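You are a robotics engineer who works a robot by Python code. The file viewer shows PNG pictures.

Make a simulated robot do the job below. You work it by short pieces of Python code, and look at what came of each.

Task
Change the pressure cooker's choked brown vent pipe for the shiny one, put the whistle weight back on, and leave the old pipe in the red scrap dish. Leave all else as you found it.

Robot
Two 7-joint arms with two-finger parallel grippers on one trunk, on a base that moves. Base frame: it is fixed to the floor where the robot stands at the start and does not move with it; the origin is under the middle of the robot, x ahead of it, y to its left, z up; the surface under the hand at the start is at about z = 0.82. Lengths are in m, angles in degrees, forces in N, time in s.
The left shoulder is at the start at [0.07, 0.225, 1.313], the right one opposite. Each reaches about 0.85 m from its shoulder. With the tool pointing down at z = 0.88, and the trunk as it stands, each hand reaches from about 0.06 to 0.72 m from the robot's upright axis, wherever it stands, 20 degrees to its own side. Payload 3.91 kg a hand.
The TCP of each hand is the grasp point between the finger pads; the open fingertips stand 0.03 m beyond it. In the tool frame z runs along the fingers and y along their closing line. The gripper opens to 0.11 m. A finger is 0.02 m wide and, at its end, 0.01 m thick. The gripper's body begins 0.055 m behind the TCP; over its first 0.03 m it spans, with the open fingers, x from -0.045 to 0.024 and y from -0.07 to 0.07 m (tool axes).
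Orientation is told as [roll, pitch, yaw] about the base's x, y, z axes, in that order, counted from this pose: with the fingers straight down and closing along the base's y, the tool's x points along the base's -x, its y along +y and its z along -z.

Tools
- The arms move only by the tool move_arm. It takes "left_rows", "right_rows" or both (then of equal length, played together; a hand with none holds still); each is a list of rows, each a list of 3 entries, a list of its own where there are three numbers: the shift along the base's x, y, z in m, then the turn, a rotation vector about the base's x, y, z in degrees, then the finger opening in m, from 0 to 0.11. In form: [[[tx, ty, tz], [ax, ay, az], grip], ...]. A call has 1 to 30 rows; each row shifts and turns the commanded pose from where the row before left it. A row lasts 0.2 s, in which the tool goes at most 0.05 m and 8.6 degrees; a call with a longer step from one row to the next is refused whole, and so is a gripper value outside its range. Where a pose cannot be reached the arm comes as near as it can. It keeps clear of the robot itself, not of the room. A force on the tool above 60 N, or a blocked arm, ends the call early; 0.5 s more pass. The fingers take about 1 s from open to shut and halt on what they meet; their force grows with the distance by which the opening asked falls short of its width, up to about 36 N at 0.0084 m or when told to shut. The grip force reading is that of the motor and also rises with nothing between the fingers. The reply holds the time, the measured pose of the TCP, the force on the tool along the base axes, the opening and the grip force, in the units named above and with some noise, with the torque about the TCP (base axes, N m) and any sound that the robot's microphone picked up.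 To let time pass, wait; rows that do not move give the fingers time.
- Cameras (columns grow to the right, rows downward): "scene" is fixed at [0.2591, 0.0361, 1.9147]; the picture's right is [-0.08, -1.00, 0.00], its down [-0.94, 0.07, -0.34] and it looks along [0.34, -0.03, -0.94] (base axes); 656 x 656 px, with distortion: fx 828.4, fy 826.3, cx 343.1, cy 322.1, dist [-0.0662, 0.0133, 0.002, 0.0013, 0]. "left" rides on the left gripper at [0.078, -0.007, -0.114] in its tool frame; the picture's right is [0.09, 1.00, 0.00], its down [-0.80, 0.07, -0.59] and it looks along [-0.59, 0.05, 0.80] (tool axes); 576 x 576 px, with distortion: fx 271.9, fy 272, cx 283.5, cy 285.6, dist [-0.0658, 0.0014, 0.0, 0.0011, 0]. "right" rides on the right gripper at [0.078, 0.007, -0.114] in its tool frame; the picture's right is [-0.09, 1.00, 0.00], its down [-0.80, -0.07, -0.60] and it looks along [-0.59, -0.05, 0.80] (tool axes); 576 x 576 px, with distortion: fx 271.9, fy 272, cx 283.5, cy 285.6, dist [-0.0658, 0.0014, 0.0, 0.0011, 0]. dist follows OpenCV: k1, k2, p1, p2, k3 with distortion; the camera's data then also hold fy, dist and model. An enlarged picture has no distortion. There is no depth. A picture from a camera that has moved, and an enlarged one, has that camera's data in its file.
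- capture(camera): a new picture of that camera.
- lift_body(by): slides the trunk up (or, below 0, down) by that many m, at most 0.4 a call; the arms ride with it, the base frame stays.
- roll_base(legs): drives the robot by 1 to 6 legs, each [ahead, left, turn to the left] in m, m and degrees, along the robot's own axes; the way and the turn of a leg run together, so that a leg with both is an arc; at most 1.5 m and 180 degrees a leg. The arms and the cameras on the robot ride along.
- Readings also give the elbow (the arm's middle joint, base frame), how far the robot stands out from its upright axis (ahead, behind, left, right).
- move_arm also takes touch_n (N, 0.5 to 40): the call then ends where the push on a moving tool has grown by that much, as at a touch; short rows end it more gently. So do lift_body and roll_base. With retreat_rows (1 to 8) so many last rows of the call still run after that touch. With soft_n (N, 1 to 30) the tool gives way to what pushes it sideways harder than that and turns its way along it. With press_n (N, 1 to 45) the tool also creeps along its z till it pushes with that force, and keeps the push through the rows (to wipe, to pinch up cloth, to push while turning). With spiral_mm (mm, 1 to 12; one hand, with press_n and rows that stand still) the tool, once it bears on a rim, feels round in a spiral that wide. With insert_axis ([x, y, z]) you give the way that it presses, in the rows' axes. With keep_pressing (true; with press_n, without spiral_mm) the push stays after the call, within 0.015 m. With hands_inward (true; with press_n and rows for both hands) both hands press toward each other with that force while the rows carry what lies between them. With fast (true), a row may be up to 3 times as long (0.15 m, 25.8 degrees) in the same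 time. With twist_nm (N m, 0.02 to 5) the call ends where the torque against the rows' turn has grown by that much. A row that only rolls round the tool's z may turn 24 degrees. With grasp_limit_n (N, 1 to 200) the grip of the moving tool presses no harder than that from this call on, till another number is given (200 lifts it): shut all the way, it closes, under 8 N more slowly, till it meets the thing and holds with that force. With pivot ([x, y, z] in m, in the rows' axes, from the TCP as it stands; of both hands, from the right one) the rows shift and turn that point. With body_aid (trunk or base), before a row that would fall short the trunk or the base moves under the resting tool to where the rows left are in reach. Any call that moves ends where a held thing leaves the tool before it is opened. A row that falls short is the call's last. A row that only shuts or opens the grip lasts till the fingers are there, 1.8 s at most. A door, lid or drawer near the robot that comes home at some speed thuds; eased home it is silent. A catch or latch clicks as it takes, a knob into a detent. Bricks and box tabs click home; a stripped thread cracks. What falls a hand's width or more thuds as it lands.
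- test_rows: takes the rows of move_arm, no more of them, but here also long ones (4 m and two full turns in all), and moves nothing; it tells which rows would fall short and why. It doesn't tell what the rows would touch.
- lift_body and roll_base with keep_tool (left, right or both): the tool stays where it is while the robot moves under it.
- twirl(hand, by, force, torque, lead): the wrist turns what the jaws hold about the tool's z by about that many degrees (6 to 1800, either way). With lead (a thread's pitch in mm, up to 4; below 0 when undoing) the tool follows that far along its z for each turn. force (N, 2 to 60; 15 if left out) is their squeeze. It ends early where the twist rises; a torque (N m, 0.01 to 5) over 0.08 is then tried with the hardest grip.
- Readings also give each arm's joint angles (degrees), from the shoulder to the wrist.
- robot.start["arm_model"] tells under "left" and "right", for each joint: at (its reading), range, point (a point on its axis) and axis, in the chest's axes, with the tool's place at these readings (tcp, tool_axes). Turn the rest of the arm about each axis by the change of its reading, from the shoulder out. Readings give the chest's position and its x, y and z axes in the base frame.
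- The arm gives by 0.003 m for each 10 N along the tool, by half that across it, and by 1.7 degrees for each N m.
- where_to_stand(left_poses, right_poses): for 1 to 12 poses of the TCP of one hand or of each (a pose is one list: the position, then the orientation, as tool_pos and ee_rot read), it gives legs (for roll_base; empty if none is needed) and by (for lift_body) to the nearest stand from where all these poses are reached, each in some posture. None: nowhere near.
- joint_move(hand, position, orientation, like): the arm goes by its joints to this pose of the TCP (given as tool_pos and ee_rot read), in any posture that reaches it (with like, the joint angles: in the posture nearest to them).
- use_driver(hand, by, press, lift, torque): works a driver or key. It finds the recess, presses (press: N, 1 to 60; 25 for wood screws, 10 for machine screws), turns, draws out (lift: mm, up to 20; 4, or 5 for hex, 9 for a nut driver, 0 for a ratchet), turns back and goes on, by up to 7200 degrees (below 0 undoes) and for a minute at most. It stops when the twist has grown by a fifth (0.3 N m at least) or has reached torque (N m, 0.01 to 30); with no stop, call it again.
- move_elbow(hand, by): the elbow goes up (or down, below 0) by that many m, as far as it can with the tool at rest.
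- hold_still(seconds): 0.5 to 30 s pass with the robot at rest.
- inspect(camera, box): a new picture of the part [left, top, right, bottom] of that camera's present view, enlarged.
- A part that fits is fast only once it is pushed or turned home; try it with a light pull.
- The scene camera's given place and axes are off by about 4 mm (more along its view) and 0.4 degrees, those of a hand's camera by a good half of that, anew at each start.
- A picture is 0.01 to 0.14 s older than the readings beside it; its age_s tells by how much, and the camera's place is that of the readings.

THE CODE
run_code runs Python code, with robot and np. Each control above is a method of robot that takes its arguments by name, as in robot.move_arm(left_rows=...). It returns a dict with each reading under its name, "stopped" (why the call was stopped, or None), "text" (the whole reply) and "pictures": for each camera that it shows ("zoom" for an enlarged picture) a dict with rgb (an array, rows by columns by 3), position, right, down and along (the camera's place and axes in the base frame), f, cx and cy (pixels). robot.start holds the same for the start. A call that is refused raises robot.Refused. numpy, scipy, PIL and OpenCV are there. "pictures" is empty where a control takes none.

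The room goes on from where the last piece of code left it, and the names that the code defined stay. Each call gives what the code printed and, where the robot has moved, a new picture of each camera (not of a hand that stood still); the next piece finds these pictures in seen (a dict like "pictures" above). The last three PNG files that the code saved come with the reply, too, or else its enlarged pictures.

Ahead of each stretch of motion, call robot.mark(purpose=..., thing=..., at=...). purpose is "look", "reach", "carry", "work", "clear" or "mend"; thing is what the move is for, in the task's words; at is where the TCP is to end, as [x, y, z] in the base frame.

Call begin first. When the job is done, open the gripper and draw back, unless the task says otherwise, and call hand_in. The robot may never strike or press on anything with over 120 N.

Request:
begin()

```text
The code runs in /workdir/runs/start0.
t: 0.0
left_tool_pos: [0.3071, 0.0053, 1.1936]
left_ee_rot: [0.1, -0.1, 0.0]
left_ft_force: [0.3, 0.3, 0.8]
left_wrist_torque: [0.03, 0.02, 0.01]
left_opening: 0.11
left_grasp_force: 0.0
left_joint angles: [158.4, 11.8, -119.8, 127.6, -36.1, 45.1, -149.6]
left_elbow: [0.1896, 0.2679, 1.5846]
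right_tool_pos: [0.4876, -0.3951, 1.143]
right_ee_rot: [0.0, 0.1, 0.0]
right_ft_force: [-0.3, -0.1, -0.5]
right_wrist_torque: [0.01, 0.0, 0.02]
right_opening: 0.1102
right_grasp_force: 0.0
right_joint angles: [-34.4, 130.9, 25.8, 95.1, -70.6, 31.0, 121.8]
right_elbow: [0.1995, -0.447, 1.4708]
trunk travel left (down, up): [-0.808, 0.132]
robot x, y, heading: [0.0013, -0.0028, -0.1]
stands out: [0.539, 0.265, 0.344, 0.527]
chest position: [0.0045, -0.0022, 1.3122]
chest axes: [[1.0, 0.0, -0.0033], [0.0, 1.0, 0.0016], [0.0033, -0.0016, 1.0]]
at 0 s; pictures: scene, right, left
```

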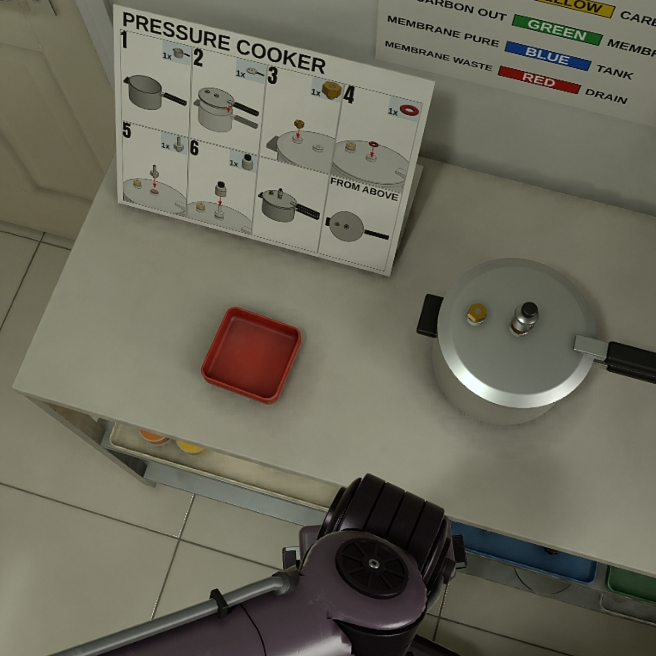

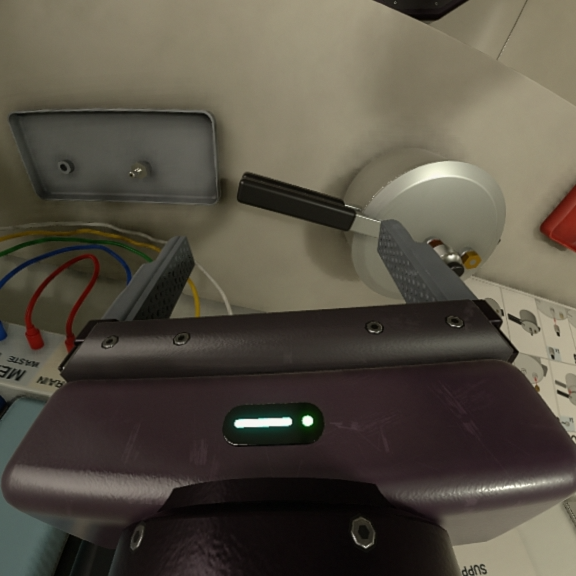

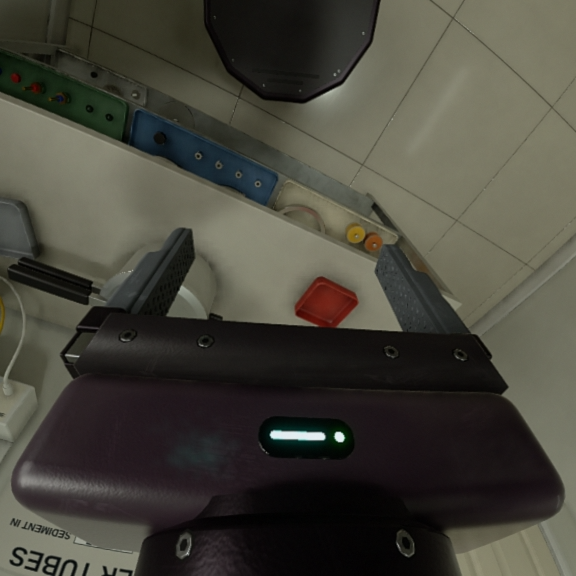

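```python
from PIL import Image
import cv2
def save(p,name):
    Image.fromarray(p['rgb']).save(name)
def insp(cam,box,name):
    r=robot.inspect(camera=cam,box=box)
    p=r['pictures']['zoom']
    save(p,name)
    return p
z1=insp('scene',[100,0,440,290],'a.png')
z2=insp('scene',[450,270,570,360],'b.png')
z3=insp('right',[30,110,190,220],'c.png')
print({k:(v if k!='rgb' else v.shape) for k,v in z2.items()})
print(robot.start.keys())
for k,p in robot.start['pictures'].items():
    print(k,{k:(v if k!='rgb' else v.shape) for k,v in p.items()})
print(robot.start['arm_model'])
```

```text
{'position': array([0.2591, 0.0361, 1.9147]), 'right': array([-0.0795, -0.9968,  0.    ]), 'down': array([-0.9358,  0.0747, -0.3446]), 'along': array([ 0.3435, -0.0274, -0.9387]), 'f': 4493.7, 'cx': -580.2, 'cy': 367.5, 'age_s': 0.117, 'rgb': (656, 656, 3)}
dict_keys(['stopped', 'text', 't', 'left_tool_pos', 'left_ee_rot', 'left_ft_force', 'left_wrist_torque', 'left_opening', 'left_grasp_force', 'left_joint angles', 'left_elbow', 'right_tool_pos', 'right_ee_rot', 'right_ft_force', 'right_wrist_torque', 'right_opening', 'right_grasp_force', 'right_joint angles', 'right_elbow', 'trunk travel left (down, up)', 'robot x, y, heading', 'stands out', 'chest position', 'chest axes', 'pictures', 'arm_model'])
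scene {'position': array([0.2591, 0.0361, 1.9147]), 'right': array([-0.0795, -0.9968,  0.    ]), 'down': array([-0.9358,  0.0747, -0.3446]), 'along': array([ 0.3435, -0.0274, -0.9387]), 'f': 828.4, 'cx': 343.1, 'cy': 322.1, 'fy': 826.3, 'dist': array([-0.0662,  0.0133,  0.002 ,  0.0013,  0.    ]), 'model': 'radial', 'age_s': 0.117, 'rgb': (656, 656, 3)}
right {'position': array([ 0.4105, -0.3885,  1.2581]), 'right': array([0.0885, 0.996 , 0.    ]), 'down': array([ 0.8028, -0.0714,  0.5921]), 'along': array([ 0.5897, -0.0524, -0.8059]), 'f': 271.9, 'cx': 283.5, 'cy': 285.6, 'fy': 272.0, 'dist': array([-0.0658,  0.0014,  0.    ,  0.0011,  0.    ]), 'model': 'radial', 'age_s': 0.109, 'rgb': (576, 576, 3)}
left {'position': array([ 0.2291, -0.0023,  1.3085]), 'right': array([-0.0877,  0.9962,  0.0016]), 'down': array([0.8007, 0.0695, 0.5951]), 'along': array([ 0.5927,  0.0535, -0.8037]), 'f': 271.9, 'cx': 283.5, 'cy': 285.6, 'fy': 272.0, 'dist': array([-0.0658,  0.0014,  0.    ,  0.0011,  0.    ]), 'model': 'radial', 'age_s': 0.101, 'rgb': (576, 576, 3)}
{'left': {'at': [158.38, 11.78, -119.77, 127.56, -36.11, 45.13, -149.63], 'range': [[-66.0, 170.0], [-23.0, 147.0], [-147.0, 147.0], [2.0, 144.0], [-84.0, 84.0], [-115.0, 115.0], [-172.0, 172.0]], 'point': [[0.0656, 0.1571, 0.0002], [0.0656, 0.2271, 0.0001], [0.0978, 0.2456, 0.082], [0.1835, 0.2717, 0.273], [0.2525, 0.0369, 0.1256], [0.2986, 0.01, 0.073], [0.299, 0.0099, 0.018]], 'axis': [[0.0, -1.0, 0.0016], [-0.9309, 0.0006, 0.3654], [-0.3577, -0.2056, -0.9109], [0.771, 0.4854, -0.4123], [-0.6048, 0.355, -0.7129], [0.5052, 0.863, 0.0013], [-0.0058, 0.0019, 1.0]], 'slides': [False, False, False, False, False, False, False], 'tcp': [0.2997, 0.0096, -0.117], 'tool_axes': [[-1.0, -0.0005, -0.0058], [-0.0005, 1.0, -0.0019], [0.0058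, -0.0019, -1.0]]}, 'right': {'at': [-34.36, 130.9, 25.84, 95.1, -70.59, 31.04, 121.81], 'range': [[-66.0, 170.0], [-23.0, 147.0], [-147.0, 147.0], [2.0, 144.0], [-84.0, 84.0], [-115.0, 115.0], [-172.0, 172.0]], 'point': [[0.0656, -0.1529, 0.0007], [0.0656, -0.2229, 0.0008], [0.0987, -0.2909, 0.0496], [0.1945, -0.4437, 0.159], [0.4581, -0.3582, 0.0894], [0.4789, -0.3913, 0.0254], [0.4792, -0.3914, -0.0296]], 'axis': [[0.0, -1.0, 0.0016], [-0.8274, 0.0009, 0.5616], [0.3677, -0.755, 0.5429], [0.0213, 0.5905, 0.8067], [0.4488, -0.7267, 0.5201], [0.8497, 0.5273, 0.0035], [0.0057, -0.0025, -1.0]], 'slides': [False, False, False, False, False, False, False], 'tcp': [0.4799, -0.3917, -0.1646], 'tool_axes': [[-1.0, -0.0003, -0.0057], [-0.0003, 1.0, -0.0025], [0.0057, -0.0025, -1.0]]}}
at 0 s; pictures: a.png, b.png, c.png
```

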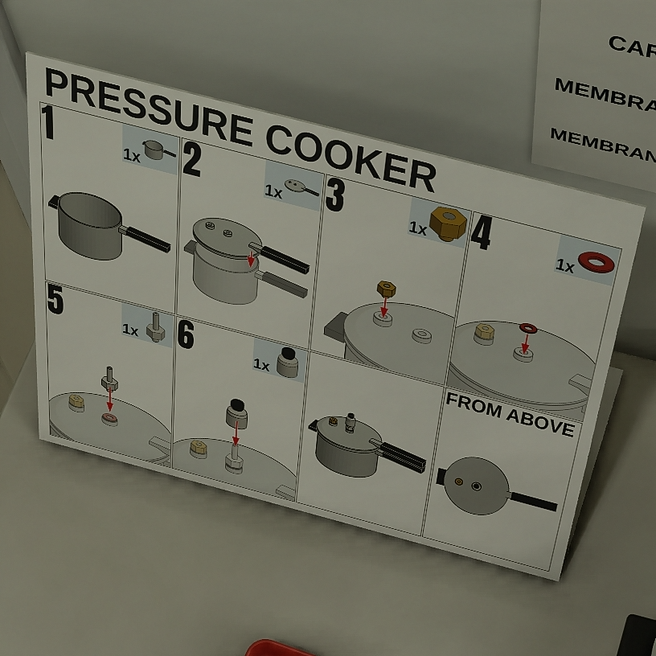

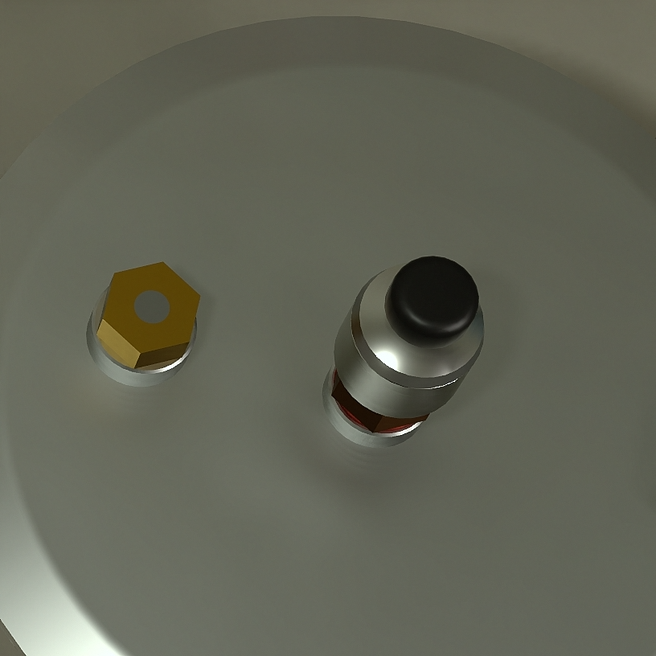

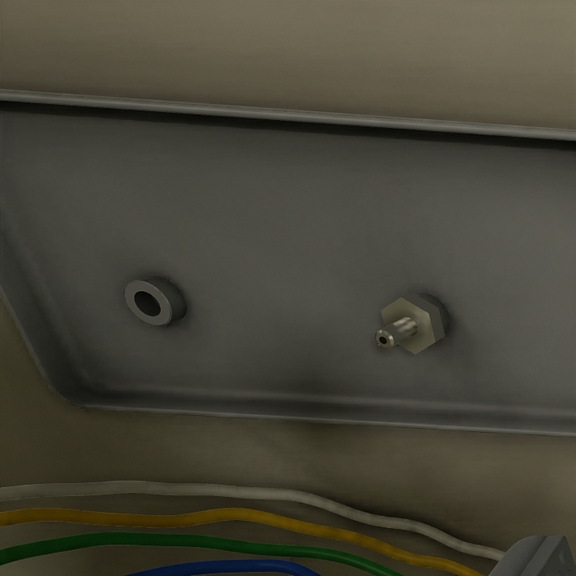

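```python
z4=insp('scene',[115,120,265,240],'a.png')
z5=insp('right',[410,220,500,290],'b.png')
z6=insp('right',[110,145,165,200],'c.png')
```

```text
at 0 s; pictures: a.png, b.png, c.png
```

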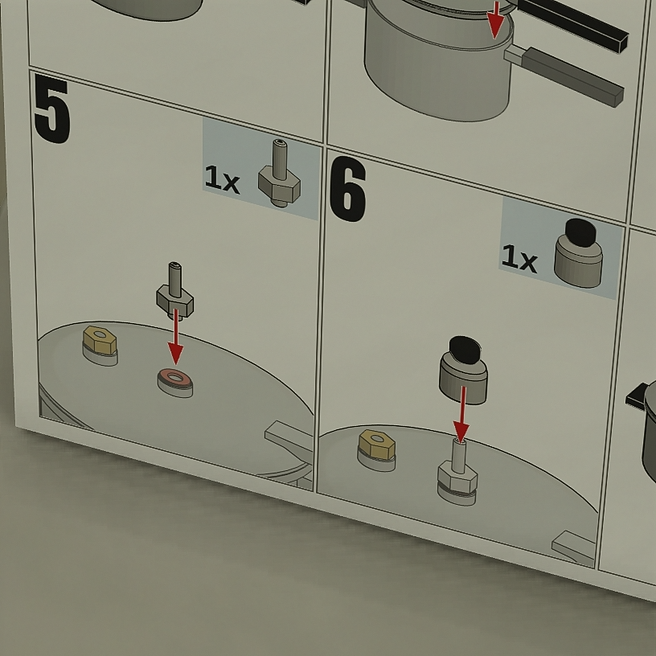

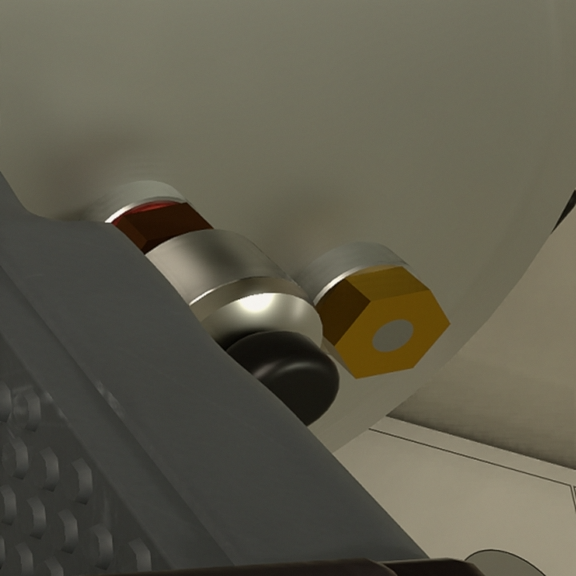

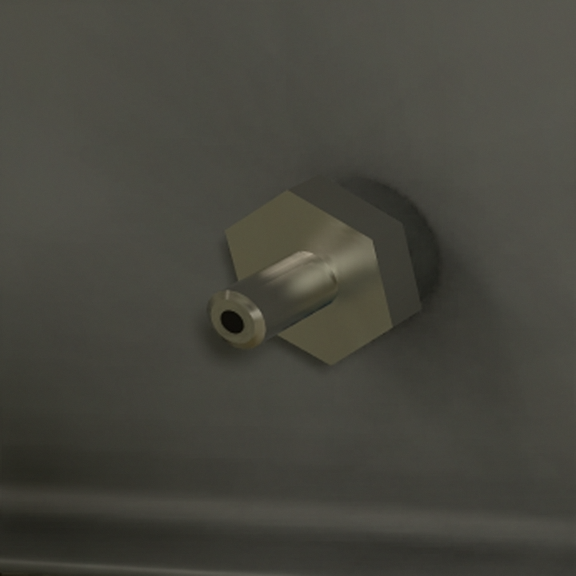

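```python
from scipy.spatial.transform import Rotation as Rot
def ray(p,u,v):
    fx=p['f'];fy=p.get('fy',fx)
    if 'dist' in p:
        K=np.array([[fx,0,p['cx']],[0,fy,p['cy']],[0,0,1]])
        x,y=cv2.undistortPoints(np.array([[[u,v]]],float),K,np.array(p['dist']))[0,0]
    else:
        x=(u-p['cx'])/fx;y=(v-p['cy'])/fy
    d=x*p['right']+y*p['down']+p['along']
    return np.array(p['position']),d/np.linalg.norm(d)
def atz(p,u,v,z):
    o,d=ray(p,u,v);return o+d*(z-o[2])/d[2]
def tri(*obs):
    A=np.zeros((3,3));b=np.zeros(3);rs=[]
    for p,u,v in obs:
        o,d=ray(p,u,v);M=np.eye(3)-np.outer(d,d);A+=M;b+=M@o;rs.append((o,M))
    x=np.linalg.solve(A,b)
    return x,[round(float(np.linalg.norm(M@(x-o))),4) for o,M in rs]
def proj(p,X):
    X=np.atleast_2d(X)-p['position']
    c=np.stack([X@p['right'],X@p['down'],X@p['along']],1)
    x=c[:,0]/c[:,2];y=c[:,1]/c[:,2]
    if 'dist' in p:
        k1,k2,p1,p2,k3=p['dist'];r=x*x+y*y;s=1+k1*r+k2*r*r+k3*r**3
        x,y=x*s+2*p1*x*y+p2*(r+2*x*x),y*s+p1*(r+2*y*y)+2*p2*x*y
    return np.stack([p['f']*x+p['cx'],p.get('fy',p['f'])*y+p['cy']],1)
np.set_printoptions(precision=4,suppress=True)
S=robot.start['pictures']
print('valve',tri((z2,151,306),(z5,392,335)))
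print('knob',tri((z2,435,290),(z5,292,388)))
# hex corners of valve
sc=[(164,262),(200,296),(188,342),(138,353),(101,319),(114,273)]
for q in sc: print(atz(z2,*q,0.97))
rc=[(370,300),(422,286),(450,322),(414,368),(358,378),(335,343)]
for q in rc: print(atz(z5,*q,0.97))
print('dish',tri((S['scene'],252,354),(S['left'],327,302)))
for z in (0.82,0.83,0.84,0.85,0.86,0.87):
    print(z,'hex',atz(z6,308,276,z),'tip',atz(z6,232,322,z),'sock',atz(z3,147,303,z))
for q in [(287,191),(372,238),(392,326),(331,365),(226,231)]: print(atz(z6,*q,0.845))
for q in [(13,387),(330,486),(650,572),(430,158),(655,214)]: print('table',atz(S['scene'],*q,0.82))
for q in [(231,306),(302,331),(275,405),(200,375)]: print('dish',atz(S['scene'],*q,0.845))
for q in [(8,112),(214,111),(219,204),(38,202)]: print('tray',atz(S['right'],*q,0.83))
print('handle',atz(S['right'],242,186,0.95),atz(S['right'],350,220,0.95),atz(S['scene'],608,353,0.95))
```

```text
valve (array([ 0.6097, -0.1584,  0.9632]), [0.0008, 0.0008])
knob (array([ 0.5897, -0.2098,  1.0102]), [0.0007, 0.0007])
[ 0.6167 -0.1611  0.97  ]
[ 0.6079 -0.168   0.97  ]
[ 0.5972 -0.1638  0.97  ]
[ 0.5954 -0.1523  0.97  ]
[ 0.6042 -0.1451  0.97  ]
[ 0.615  -0.1495  0.97  ]
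[ 0.5967 -0.1711  0.97  ]
[ 0.5943 -0.1615  0.97  ]
[ 0.6037 -0.1526  0.97  ]
[ 0.6149 -0.1562  0.97  ]
[ 0.6165 -0.1674  0.97  ]
[ 0.6069 -0.1751  0.97  ]
dish (array([0.6189, 0.133 , 0.8313]), [0.0002, 0.0002])
0.82 hex [ 0.4886 -0.623   0.82  ] tip [ 0.4943 -0.6383  0.82  ] sock [ 0.4674 -0.7457  0.82  ]
0.83 hex [ 0.4868 -0.6176  0.83  ] tip [ 0.4924 -0.6326  0.83  ] sock [ 0.4661 -0.7376  0.83  ]
0.84 hex [ 0.485  -0.6123  0.84  ] tip [ 0.4905 -0.6269  0.84  ] sock [ 0.4648 -0.7294  0.84  ]
0.85 hex [ 0.4832 -0.6069  0.85  ] tip [ 0.4886 -0.6212  0.85  ] sock [ 0.4635 -0.7213  0.85  ]
0.86 hex [ 0.4815 -0.6016  0.86  ] tip [ 0.4867 -0.6155  0.86  ] sock [ 0.4622 -0.7131  0.86  ]
0.87 hex [ 0.4797 -0.5962  0.87  ] tip [ 0.4848 -0.6098  0.87  ] sock [ 0.4609 -0.7049  0.87  ]
[ 0.4723 -0.6078  0.845 ]
[ 0.4798 -0.5977  0.845 ]
[ 0.4923 -0.5997  0.845 ]
[ 0.497  -0.6114  0.845 ]
[ 0.4769 -0.6193  0.845 ]
table [0.6008 0.4674 0.82  ]
table [0.4318 0.0397 0.82  ]
table [ 0.288  -0.3605  0.82  ]
table [ 0.9157 -0.1491  0.82  ]
table [ 0.7951 -0.474   0.82  ]
dish [0.6867 0.1581 0.845 ]
dish [0.642  0.0621 0.845 ]
dish [0.5406 0.1044 0.845 ]
dish [0.5901 0.2032 0.845 ]
tray [ 0.3778 -0.7869  0.83  ]
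tray [ 0.4222 -0.4845  0.83  ]
tray [ 0.5517 -0.5057  0.83  ]
tray [ 0.5124 -0.8146  0.83  ]
handle [ 0.4943 -0.4426  0.95  ] [ 0.5456 -0.3203  0.95  ] [ 0.5459 -0.3137  0.95  ]
at 0 s; pictures: none, as the robot has not moved
```

```python
fr1=insp('right',[110,225,210,325],'a.png')
fr2=insp('right',[365,210,465,310],'b.png')
def Rtool(rpy):
    return Rot.from_euler('xyz',rpy,degrees=True).as_matrix()@np.diag([-1,1,-1])
def rpy_of(R):
    return Rot.from_matrix(R@np.diag([-1,1,-1])).as_euler('xyz',degrees=True)
st=robot.start
R=Rtool(st['right_ee_rot']);t=np.array(st['right_tool_pos'])
for p,s in ((fr1,-1),(fr2,1)):
    pts=np.array([[x,s*0.055,z] for z in (0.03,0) for x in (-0.01,0,0.01)])
    print(proj(p,pts@R.T+t))
print(robot.capture(camera='right').keys())
```

```text
[[515.0358 247.3334]
 [490.5795 172.0249]
 [464.3128  91.1411]
 [439.1585 409.8309]
 [407.3568 328.4577]
 [372.7813 239.987 ]]
[[ 53.3663 258.3964]
 [ 63.6229 177.8105]
 [ 74.6672  91.0351]
 [138.449  414.6258]
 [154.2372 326.5052]
 [171.4636 230.3573]]
dict_keys(['stopped', 'text', 'taken', 'pictures'])
at 0 s; pictures: a.png, b.png
```

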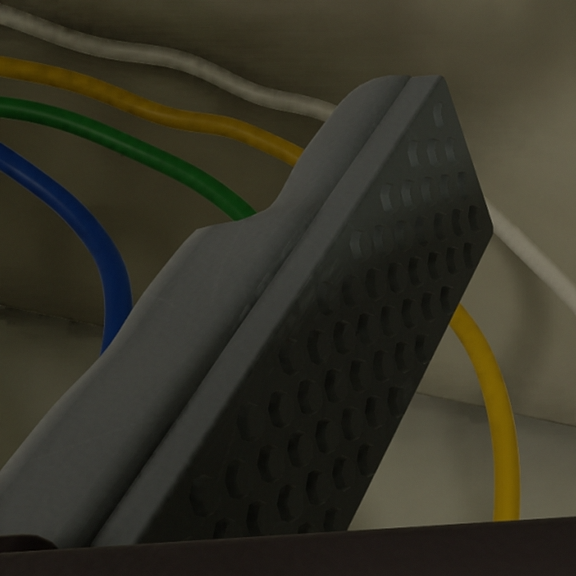

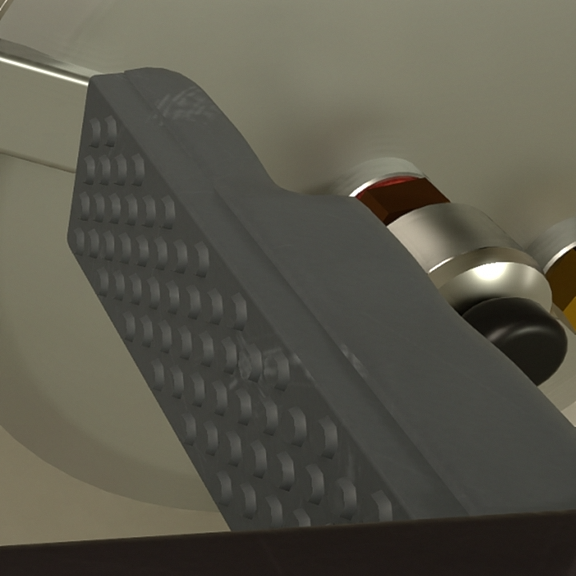

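```python
fl1=insp('left',[110,215,210,315],'a.png')
fl2=insp('left',[365,235,465,335],'b.png')
R=Rtool(st['left_ee_rot']);t=np.array(st['left_tool_pos'])
for p,s in ((fl1,-1),(fl2,1)):
    pts=np.array([[x,s*0.055,z] for z in (0.03,0) for x in (-0.01,0,0.01)])
    print(proj(p,pts@R.T+t))
z7=insp('scene',[405,220,655,470],'c.png')
```

```text
[[487.6359 234.5364]
 [477.6228 154.2433]
 [466.8425  67.7983]
 [404.1947 391.2107]
 [388.7807 303.481 ]
 [371.9667 207.7832]]
[[ 23.108  193.6919]
 [ 47.7253 118.4477]
 [ 74.1612  37.6448]
 [100.0283 356.7873]
 [132.0423 275.534 ]
 [166.8414 187.2119]]
at 0 s; pictures: a.png, b.png, c.png
```

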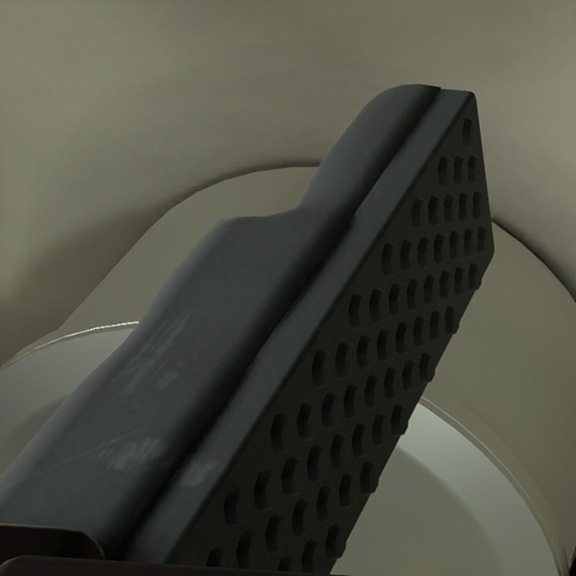

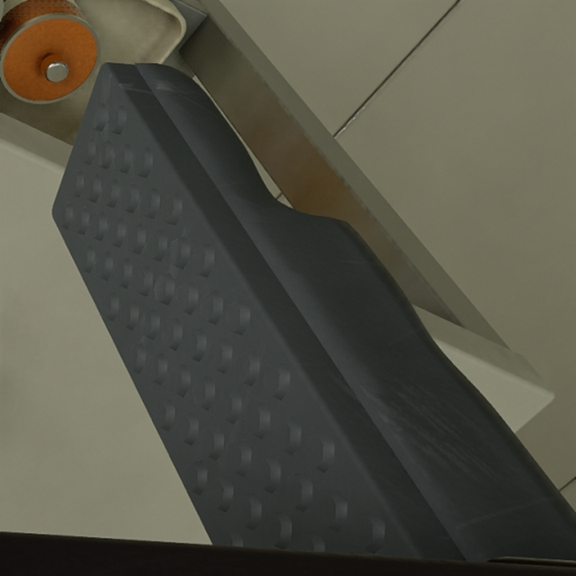

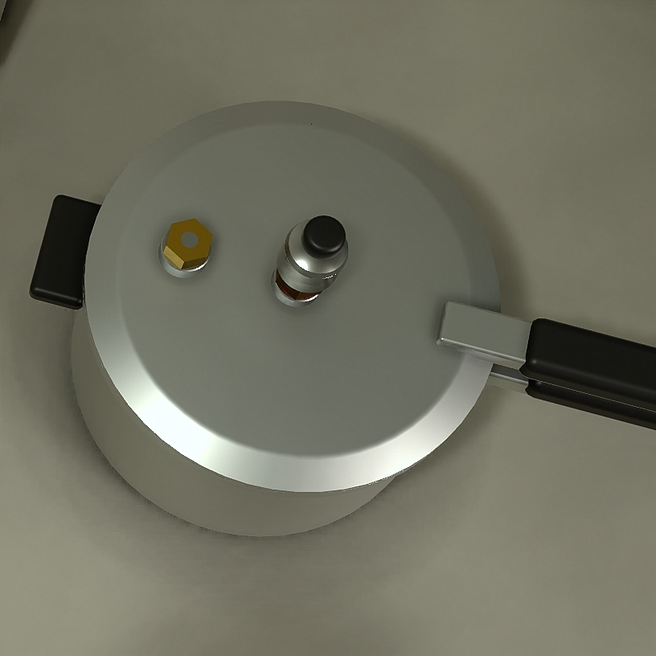

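```python
CORR={'right':np.array([0.0003,0.0016,0.0009]),'left':np.array([-0.0018,-0.0021,-0.0009]),'scene':np.zeros(3)}
def fix(p,cam):
    q=dict(p);c=CORR[cam]
    q['raw']=np.array(p.get('raw',p['position']));q['cam']=cam
    q['position']=q['raw']+c[0]*p['right']+c[1]*p['down']+c[2]*p['along']
    return q
def insp(cam,box,name):
    p=robot.inspect(camera=cam,box=[int(round(b)) for b in box])['pictures']['zoom']
    save(p,name);return fix(p,cam)
z2=fix(z2,'scene');z7=fix(z7,'scene');z3=fix(z3,'right');z5=fix(z5,'right');z6=fix(z6,'right')
print('valve',tri((z2,151,306),(z5,392,335)))
print('knob',tri((z2,435,290),(z5,292,388)))
def Rl(yaw,lean=0):
    return Rtool([0,-lean,yaw])
last=dict(robot.start)
def pose(h): return np.array(last[h+'_tool_pos']),Rtool(last[h+'_ee_rot'])
def longrows(h,wps):
    p,R=pose(h);rows=[]
    for q,Q in wps:
        rows.append([list(map(float,np.array(q)-p)),list(map(float,Rot.from_matrix(Q@R.T).as_rotvec(degrees=True))),0.05]);p,R=np.array(q),Q
    return rows
for lean in (20,30,40):
    R=Rl(-40,lean);tip=np.array([0.589,-0.21,0.978])
    print(lean,R[:,2],robot.test_rows(left_rows=longrows('left',[(tip-0.08*R[:,2],R),(tip-0.025*R[:,2],R),(tip-0.025*R[:,2]+[0,0,0.05],R)]))['text'])
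print(robot.test_rows(right_rows=longrows('right',[([0.589,-0.21,1.05],Rl(0)),([0.589,-0.21,0.984],Rl(0)),([0.589,-0.21,1.05],Rl(0)),([0.59,0.11,1.0],Rl(33,35)),([0.59,0.11,0.865],Rl(33,35)),([0.59,0.11,1.05],Rl(33,35)),([0.485,-0.61,1.0],Rl(0)),([0.485,-0.61,0.865],Rl(0))]))['text'])
```

```text
valve (array([ 0.6103, -0.1585,  0.9638]), [0.0016, 0.0016])
knob (array([ 0.5903, -0.21  ,  1.0109]), [0.0001, 0.0001])
20 [ 0.262  -0.2198 -0.9397] left hand would fall short: row 1, 2, 3 (row 1: the arm would meet the robot's body; short by 0.172 m and 22.0 degrees; no clear posture reaches the last pose from here; it does with the base 0.1 m ahead and 0.0 to the left; it does with the tool turned by [1.0, -15.0, 4.0] degrees about the base axes; with body_aid the robot looks for a place from which the rows are in reach)
30 [ 0.383  -0.3214 -0.866 ] left hand would fall short: row 1, 2, 3 (row 1: the arm would meet the robot's body; short by 0.152 m and 21.0 degrees; another posture of the arm reaches the last pose; with body_aid the robot looks for a place from which the rows are in reach)
40 [ 0.4924 -0.4132 -0.766 ] left hand would fall short: row 1, 2, 3 (row 1: the arm would meet the robot's body; short by 0.136 m and 22.0 degrees; another posture of the arm reaches the last pose; with body_aid the robot looks for a place from which the rows are in reach)
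right hand would fall short: row 1, 2, 3, 4, 5, 6, 7, 8 (row 1: joint 1, 2 at its end (1 is at the shoulder); short by 0.046 m and 0.0 degrees; another posture of the arm reaches the last pose; with body_aid the robot looks for a place from which the rows are in reach)
at 0 s; pictures: scene
```

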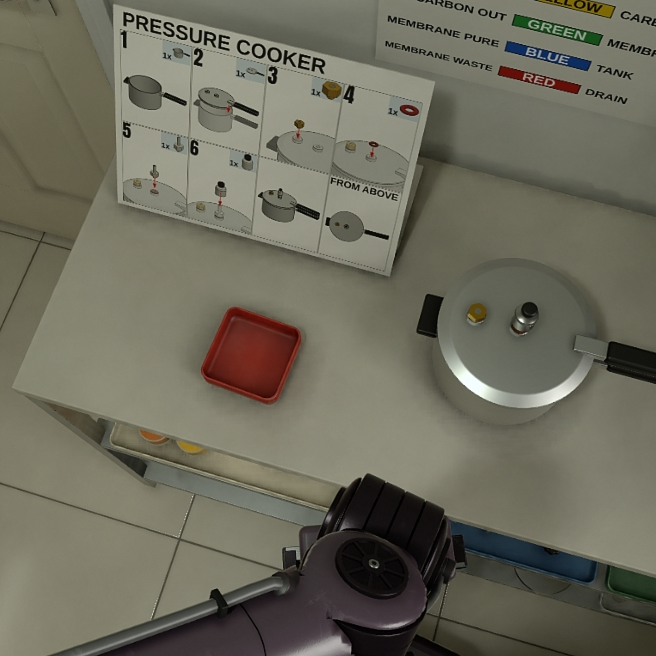

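```python
from scipy.optimize import least_squares
AM=robot.start['arm_model']
def fk(h,q,chest=None,full=False):
    m=AM[h];Rm=np.eye(3);t=np.zeros(3);pts=[]
    for i in range(7):
        a=np.array(m['axis'][i]);a/=np.linalg.norm(a);p=np.array(m['point'][i])
        pts.append(Rm@p+t)
        Ri=Rot.from_rotvec(a*np.radians(q[i]-m['at'][i])).as_matrix()
        t=Rm@(p-Ri@p)+t;Rm=Rm@Ri
    P=Rm@np.array(m['tcp'])+t;A=Rm@np.array(m['tool_axes']).T
    if chest is None: chest=(np.array(last['chest position']),np.array(last['chest axes']).T)
    c,C=chest
    if full: return C@P+c,C@A,np.array(pts)@C.T+c
    return C@P+c,C@A
def ik(h,P,R,q0,chest=None,w=1e-5):
    rg=np.array(AM[h]['range'])
    q0=np.clip(q0,rg[:,0]+1.01,rg[:,1]-1.01)
    def f(q):
        p,A=fk(h,q,chest)
        return np.r_[p-P,0.2*Rot.from_matrix(A@R.T).as_rotvec(),w*(q-q0)]
    s=least_squares(f,q0,bounds=(rg[:,0]+1,rg[:,1]-1),max_nfev=60)
    return s.x,np.linalg.norm(s.fun[:6])
def sols(h,P,R,n=14,chest=None):
    rg=np.array(AM[h]['range']);rng=np.random.default_rng(0);out=[]
    for i in range(n):
        q,e=ik(h,np.array(P),R,rng.uniform(rg[:,0],rg[:,1]),chest)
        if e<0.001: out.append(q)
    out.sort(key=lambda q:q[1])
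    for q in out: print('  ',np.round(q),fk(h,q,chest,True)[2][3])
print(fk('right',last['right_joint angles']),fk('left',last['left_joint angles']))
print('R cooker');sols('right',[0.59,-0.21,0.984],Rl(0))
print('R new');sols('right',[0.485,-0.61,0.865],Rl(0))
print('R dish');sols('right',[0.59,0.11,0.865],Rl(33,35))
print('L');sols('left',[0.58,-0.2,1.0],Rl(-40,35))
```

```text
(array([ 0.4836, -0.394 ,  1.1449]), array([[-1.    , -0.    ,  0.0014],
       [ 0.    ,  1.    , -0.0018],
       [-0.0014, -0.0018, -1.    ]])) (array([0.3038, 0.0078, 1.1941]), array([[-1.    , -0.0012,  0.0028],
       [-0.0012,  1.    , -0.0003],
       [-0.0028, -0.0003, -1.    ]]))
R cooker
   [ 110.  -21.  146.   73.   47.   31. -145.] [ 0.3428 -0.129   1.3948]
   [  37.    7.  -21.   73.   48. -114.  -32.] [ 0.2644 -0.2539  1.0848]
   [ 110.   17. -146.   73.  -46.   32.  149.] [ 0.3479 -0.303   1.3972]
   [ 84.  28. -93.  61. -83.  -2. 123.] [ 0.3428 -0.3485  1.2844]
R new
   [ 37.  24.  33.  42.  31. -84. -71.] [ 0.2443 -0.3586  1.1069]
   [  62.   31.   58.    9.   65.  -47. -112.] [ 0.2941 -0.3938  1.2041]
   [  79.   35.  144.   30.   53.   33. -171.] [ 0.3004 -0.4078  1.2495]
   [  66.   37. -114.    3.  -64.   35.   68.] [ 0.2953 -0.3926  1.2045]
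   [ 52.  46. -11.  12. -65. -50.  26.] [ 0.2495 -0.4373  1.1977]
   [  72.   48. -118.   24.  -59.   30.   78.] [ 0.2726 -0.4345  1.2382]
R dish
   [ 29.  -5. -42.  61. -14. -51.  25.] [ 0.2294 -0.1831  1.0609]
   [ 34.  -2. -48.  61. -20. -49.  37.] [ 0.2465 -0.1973  1.0705]
   [  76.   -2. -118.   59.  -29.  -17.  118.] [ 0.3578 -0.1965  1.23  ]
   [ 40.   1. -58.  60. -26. -45.  52.] [ 0.2715 -0.2128  1.0896]
L
   [ 46. -13. -45.  61. -39. -60.  51.] [0.2879 0.1448 1.1213]
   [  91.  -11. -113.   61.  -41.   -8.  125.] [0.3605 0.1471 1.3107]
   [ 54. -10. -56.  59. -48. -51.  68.] [0.3149 0.1578 1.1513]
   [ 60.  -8. -64.  58. -51. -45.  78.] [0.3293 0.1633 1.1732]
at 0 s; pictures: none, as the robot has not moved
```

```python
from scipy.spatial.transform import Slerp
FLIP=np.diag([-1.,-1,1])
cmd={h:[*pose(h),0.11] for h in ('left','right')}
def mkrows(h,wps,v=0.04,w=8.0,blend=0.04,n=None,start=None,ease=True):
    p0,R0,g0=start or cmd[h]
    P=[np.array(p0,float)];Rs=[R0];G=[g0]
    for p,R,g in wps:
        P.append(np.array(p,float));Rs.append(Rs[-1] if R is None else R);G.append(G[-1] if g is None else g)
    T=[0]
    for i in range(1,len(P)):
        a=np.degrees(Rot.from_matrix(Rs[i]@Rs[i-1].T).magnitude())
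        T.append(T[-1]+max(np.linalg.norm(P[i]-P[i-1])/v,a/w,1e-3))
    T=np.array(T);P=np.array(P);sl=Slerp(T,Rot.from_matrix(np.array(Rs)))
    def pos(t):
        p=np.array([np.interp(t,T,P[:,k]) for k in range(3)])
        for i in range(1,len(T)-1):
            b=min(blend/v,0.5*(T[i]-T[i-1]),0.5*(T[i+1]-T[i]))
            if abs(t-T[i])<b:
                dv=(P[i+1]-P[i])/(T[i+1]-T[i])-(P[i]-P[i-1])/(T[i]-T[i-1])
                p=p+dv*(b-abs(t-T[i]))**2/(4*b)
        return p
    def prof(n):
        s=np.ones(n)
        if ease and n>=5: s[[0,-1]]=0.35;s[[1,-2]]=0.75
        return s
    if n is None:
        n=1
        while prof(n).sum()<T[-1]-1e-9: n+=1
    s=prof(n);ts=np.minimum(np.cumsum(s)/s.sum()*T[-1],T[-1])
    rows=[];pp,RR=P[0],R0
    for t in ts:
        p=pos(t);R=sl(t).as_matrix()
        rows.append([[float(x) for x in p-pp],[float(x) for x in Rot.from_matrix(R@RR.T).as_rotvec(degrees=True)],float(np.interp(t,T,G))]);pp,RR=p,R
    return rows,[P[-1],Rs[-1],G[-1]]
def upd(r,hs=('left','right')):
    last.update({k:v for k,v in r.items()})
    print('t',r.get('t'),'stopped:',r['stopped'])
    for h in hs:
        print(h,*[f"{k}={r.get(h+'_'+k)}" for k in ('tool_pos','ee_rot','ft_force','wrist_torque','opening','grasp_force','joint angles')])
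    for k in r:
        if k not in robot.start: print(k,':',r[k])
    return r
def go(h,wps,v=0.04,w=8.0,blend=0.04,n=None,ease=True,**kw):
    rows,end=mkrows(h,wps,v,w,blend,n,ease=ease)
    r=robot.move_arm(**{h+'_rows':rows},**kw);upd(r,(h,))
    cmd[h]=end if not r['stopped'] else [*pose(h),end[2]]
    return r
RW=Rl(-40,45)@FLIP
Wc=np.array([0.5903,-0.21,0.981])
pre=Wc-0.02*RW[:,2]-0.045*RW[:,2]+[0,0,0.01]
rows,end=mkrows('left',[(pre,RW,0.055)])
print(len(rows),pre)
rows2,_=mkrows('left',[(Wc-0.02*RW[:,2],RW,0.055),(Wc-0.02*RW[:,2]+[0,0,0.05],RW,0.055)],start=end,blend=0)
print(robot.test_rows(left_rows=rows+rows2)['text'])
# overlay of a guessed weight model
def circ(c,r,n=60):
    a=np.linspace(0,2*np.pi,n+1);return np.array(c)+np.stack([r*np.cos(a),r*np.sin(a),0*a],1)
def hexa(c,af,ang):
    a=np.radians(ang+30+60*np.arange(7));r=af/np.sqrt(3);return np.array(c)+np.stack([r*np.cos(a),r*np.sin(a),0*a],1)
def overlay(p,curves,name):
    im=np.ascontiguousarray(p['rgb'].copy())
    for c in curves: cv2.polylines(im,[np.round(proj(p,c)*8).astype(np.int32)],False,(0,255,0),1,cv2.LINE_AA,3)
    Image.fromarray(im).save(name)
cs=[circ([0.5903,-0.21,z],r) for z,r in ((0.946,0.0125),(0.952,0.0125),(0.971,0.014),(0.989,0.014),(1.008,0.009))]
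overlay(z2,cs,'a.png');overlay(z5,cs,'b.png')
```

```text
20 [ 0.5551 -0.1805  1.037 ]
every row is in reach
at 0 s; pictures: scene, a.png, b.png
```

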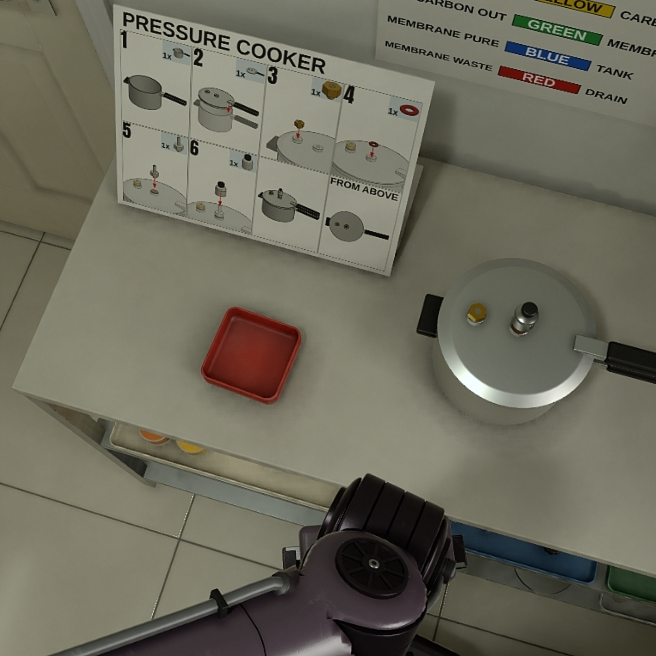

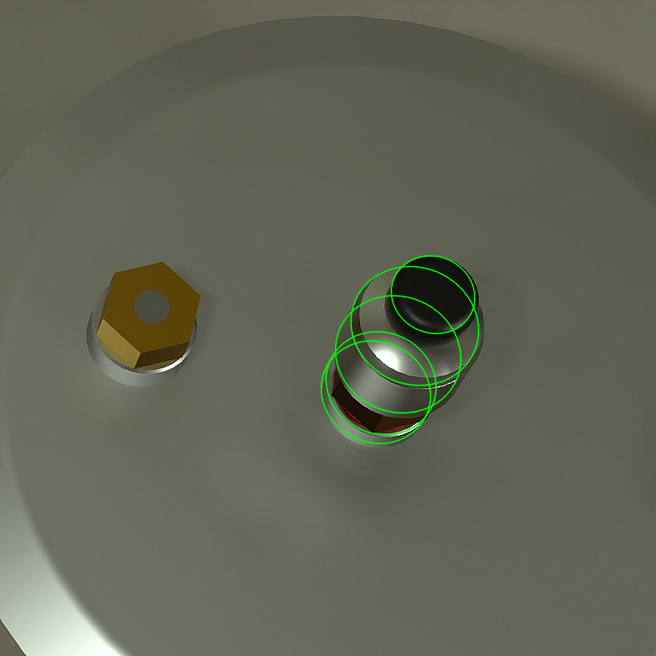

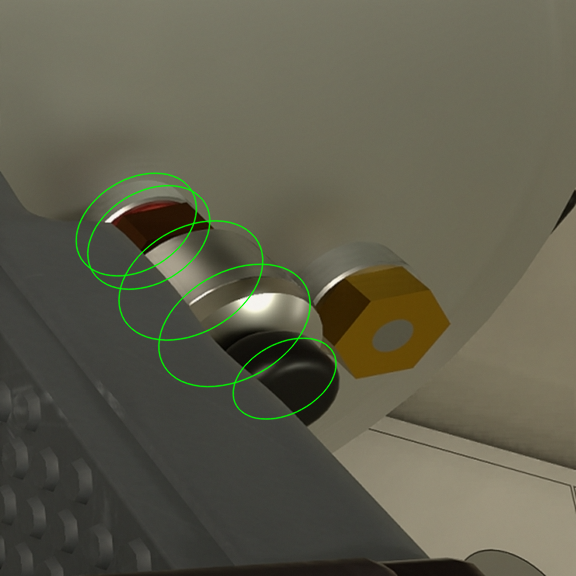

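```python
robot.mark(purpose='reach',thing='whistle weight',at=[float(x) for x in Wc-0.02*RW[:,2]])
r=go('left',[(pre,RW,0.055)])
def look(cam,X,half,name):
    p=fix(robot.capture(camera=cam)['pictures'][cam],cam)
    u,v=proj(p,np.array(X))[0];N=p['rgb'].shape[0]
    u=np.clip(u,half,N-half);v=np.clip(v,half,N-half)
    return insp(cam,[u-half,v-half,u+half,v+half],name)
l1=look('left',[0.595,-0.195,0.985],70,'a.png')
```

```text
t 5.2 stopped: None
left tool_pos=[0.5546, -0.1791, 1.0378] ee_rot=[-0.4, 45.0, 139.7] ft_force=[-0.7, 0.5, 0.3] wrist_torque=[-0.01, 0.01, 0.0] opening=0.055 grasp_force=0.1 joint angles=[97.9, -0.3, -114.5, 84.2, -33.7, -21.7, -48.9]
left joints allow a turn about the tool's z of : [90.0, -260.0]
at 5 s; pictures: scene, left, a.png
```

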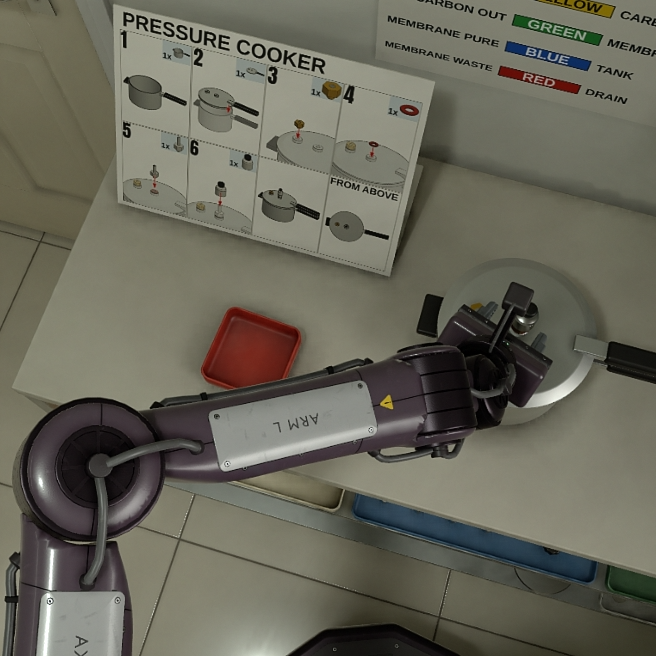

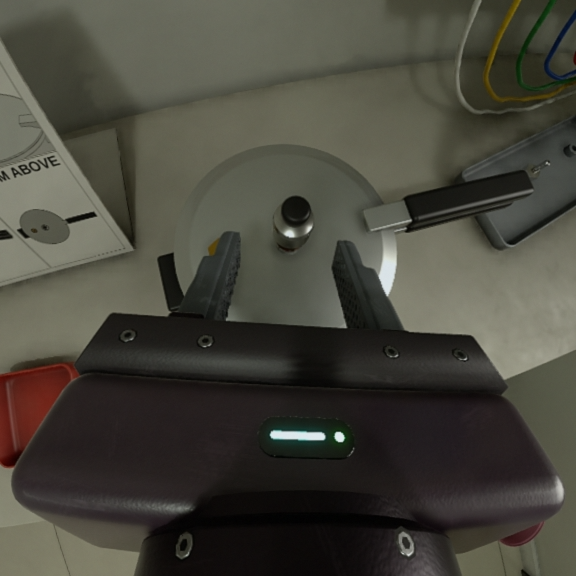

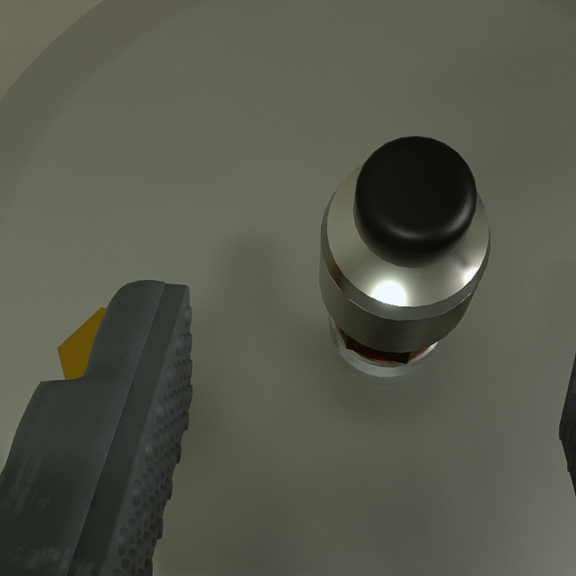

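```python
l2=insp('left',[516,135,576,195],'b.png')
l3=insp('left',[215,180,365,330],'c.png')
tL,RL=pose('left')
def fingers(h,extra=0.0008):
    t,R=pose(h);o=last[h+'_opening']/2+extra
    return [np.array([[-0.01,s*o,0],[-0.01,s*o,0.03],[0.01,s*o,0.03],[0.01,s*o,0]])@R.T+t for s in (-1,1)]
overlay(l3,cs+fingers('left'),'c.png')
r2=insp('right',[410,220,500,290],'a.png')
print(last['chest position'],last['right_tool_pos'])
```

```text
[0.0065, -0.0026, 1.3128] [0.4878, -0.3951, 1.1428]
at 5 s; pictures: b.png, c.png, a.png
```

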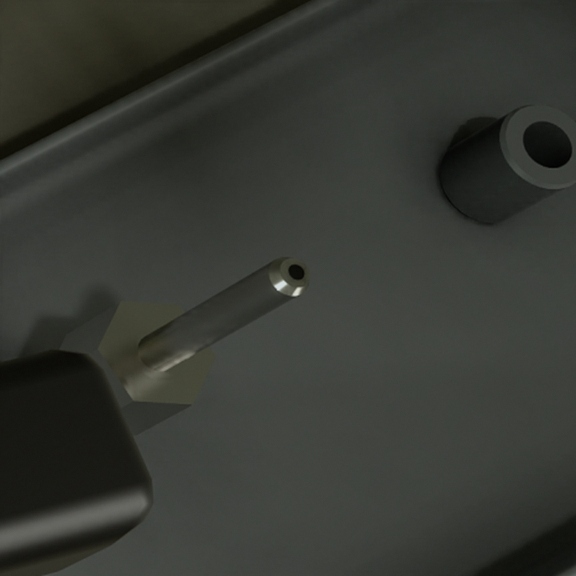

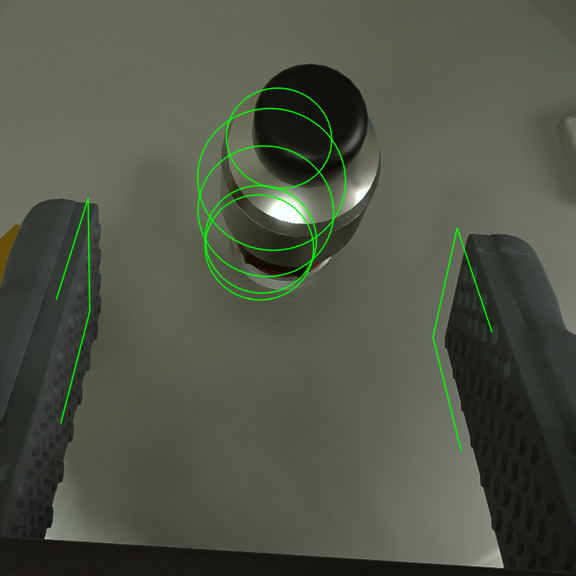

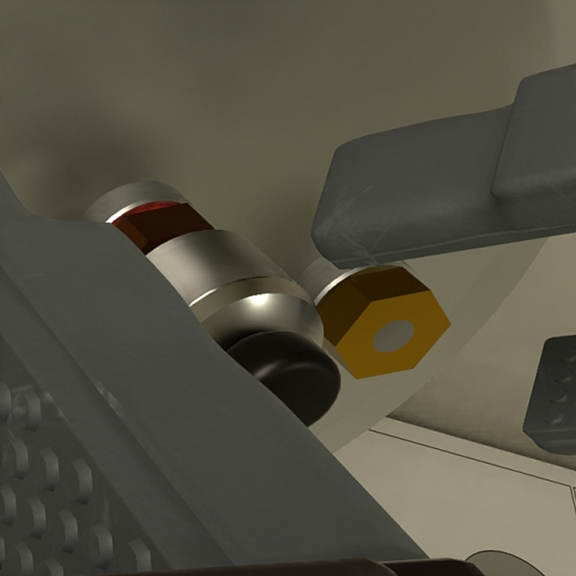

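```python
def camrel(p,t,R):
    return R.T@(p.get('raw',p['position'])-t),R.T@p['right'],R.T@p['along']
print(camrel(fl1,np.array(st['left_tool_pos']),Rtool(st['left_ee_rot'])))
print(camrel(fr1,np.array(st['right_tool_pos']),Rtool(st['right_ee_rot'])))
for p in (l1,l2,l3): print(camrel(p,*pose('left')))
print(camrel(l3,cmd['left'][0],cmd['left'][1]))
print(camrel(r2,*pose('right')))
print('tip',tri((l2,296,272),(z6,232,322)))
print('sock',tri((l2,548,144),(z3,147,303)))
print('knob',tri((l1,417,190),(z5,292,388)),tri((l1,417,190),(z2,435,290)))
print(r['text'])
s1=insp('scene',[460,270,570,380],'a.png')
overlay(s1,fingers('left'),'a.png')
r3=insp('right',[440,200,560,320],'b.png')
overlay(r3,fingers('left'),'b.png')
```

```text
(array([ 0.0778, -0.0074, -0.115 ]), array([ 0.0877,  0.9962, -0.    ]), array([-0.5913,  0.0521,  0.8048]))
(array([ 0.0773,  0.0066, -0.115 ]), array([-0.0885,  0.996 , -0.0002]), array([-0.5911, -0.0524,  0.8049]))
(array([ 0.0771, -0.0059, -0.1144]), array([ 0.088 ,  0.9961, -0.0011]), array([-0.5918,  0.0531,  0.8044]))
(array([ 0.0771, -0.0059, -0.1144]), array([ 0.088 ,  0.9961, -0.0011]), array([-0.5918,  0.0531,  0.8044]))
(array([ 0.0771, -0.0059, -0.1144]), array([ 0.088 ,  0.9961, -0.0011]), array([-0.5918,  0.0531,  0.8044]))
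(array([ 0.0768, -0.006 , -0.1159]), array([0.0843, 0.9965, 0.0021]), array([-0.592 ,  0.0483,  0.8045]))
(array([ 0.0772,  0.0068, -0.1151]), array([-0.0884,  0.9961,  0.0008]), array([-0.5903, -0.053 ,  0.8055]))
tip (array([ 0.4869, -0.6085,  0.873 ]), [0.0009, 0.0009])
sock (array([ 0.4686, -0.7337,  0.836 ]), [0.0015, 0.0015])
knob (array([ 0.5873, -0.2139,  1.0162]), [0.0006, 0.0006]) (array([ 0.5737, -0.1977,  1.0593]), [0.0015, 0.0015])
t: 5.2
left_tool_pos: [0.5546, -0.1791, 1.0378]
left_ee_rot: [-0.4, 45.0, 139.7]
left_ft_force: [-0.7, 0.5, 0.3]
left_wrist_torque: [-0.01, 0.01, 0.0]
left_opening: 0.055
left_grasp_force: 0.1
left_joint angles: [97.9, -0.3, -114.5, 84.2, -33.7, -21.7, -48.9]
left_elbow: [0.3728, 0.204, 1.3425]
right_tool_pos: [0.4878, -0.3951, 1.1428]
right_ee_rot: [0.1, 0.1, 0.0]
right_ft_force: [0.7, -0.1, 0.1]
right_wrist_torque: [0.01, -0.01, -0.01]
right_opening: 0.1102
right_grasp_force: 0.0
right_joint angles: [-34.1, 130.8, 25.8, 95.3, -70.8, 31.1, 121.8]
right_elbow: [0.1981, -0.4436, 1.4703]
left joints allow a turn about the tool's z of: [90.0, -260.0]
trunk travel left (down, up): [-0.808, 0.132]
robot x, y, heading: [0.0013, -0.0028, -0.1]
stands out: [0.6, 0.265, 0.285, 0.528]
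chest position: [0.0065, -0.0026, 1.3128]
chest axes: [[1.0, 0.0, -0.0043], [0.0, 1.0, 0.002], [0.0043, -0.002, 1.0]]
at 5 s; pictures: a.png, b.png
```

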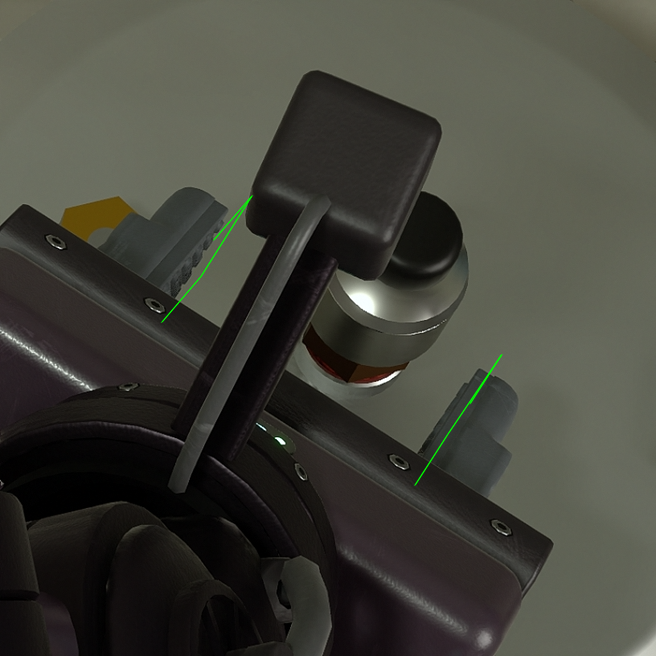

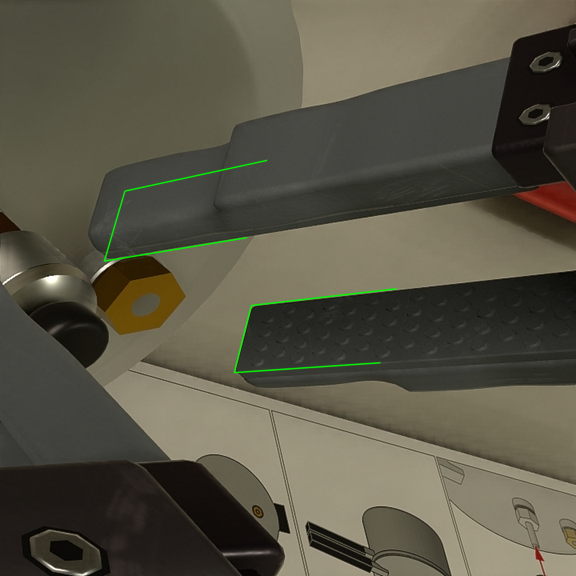

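```python
print(r['pictures'].keys())
for k in ('left',):
    if k in r['pictures']: print(camrel(r['pictures'][k],*pose(k)))
    print(camrel(robot.capture(camera=k)['pictures'][k],*pose(k)))
cs=[circ([0.5878,-0.214,z],r) for z,r in ((0.951,0.012),(0.957,0.012),(0.976,0.014),(0.994,0.014),(1.013,0.009))]
overlay(l1,cs,'a.png');overlay(r2,cs,'b.png')
```

```text
dict_keys([])
(array([ 0.0771, -0.0059, -0.1144]), array([ 0.088 ,  0.9961, -0.0011]), array([-0.5918,  0.0531,  0.8044]))
at 5 s; pictures: a.png, b.png
```

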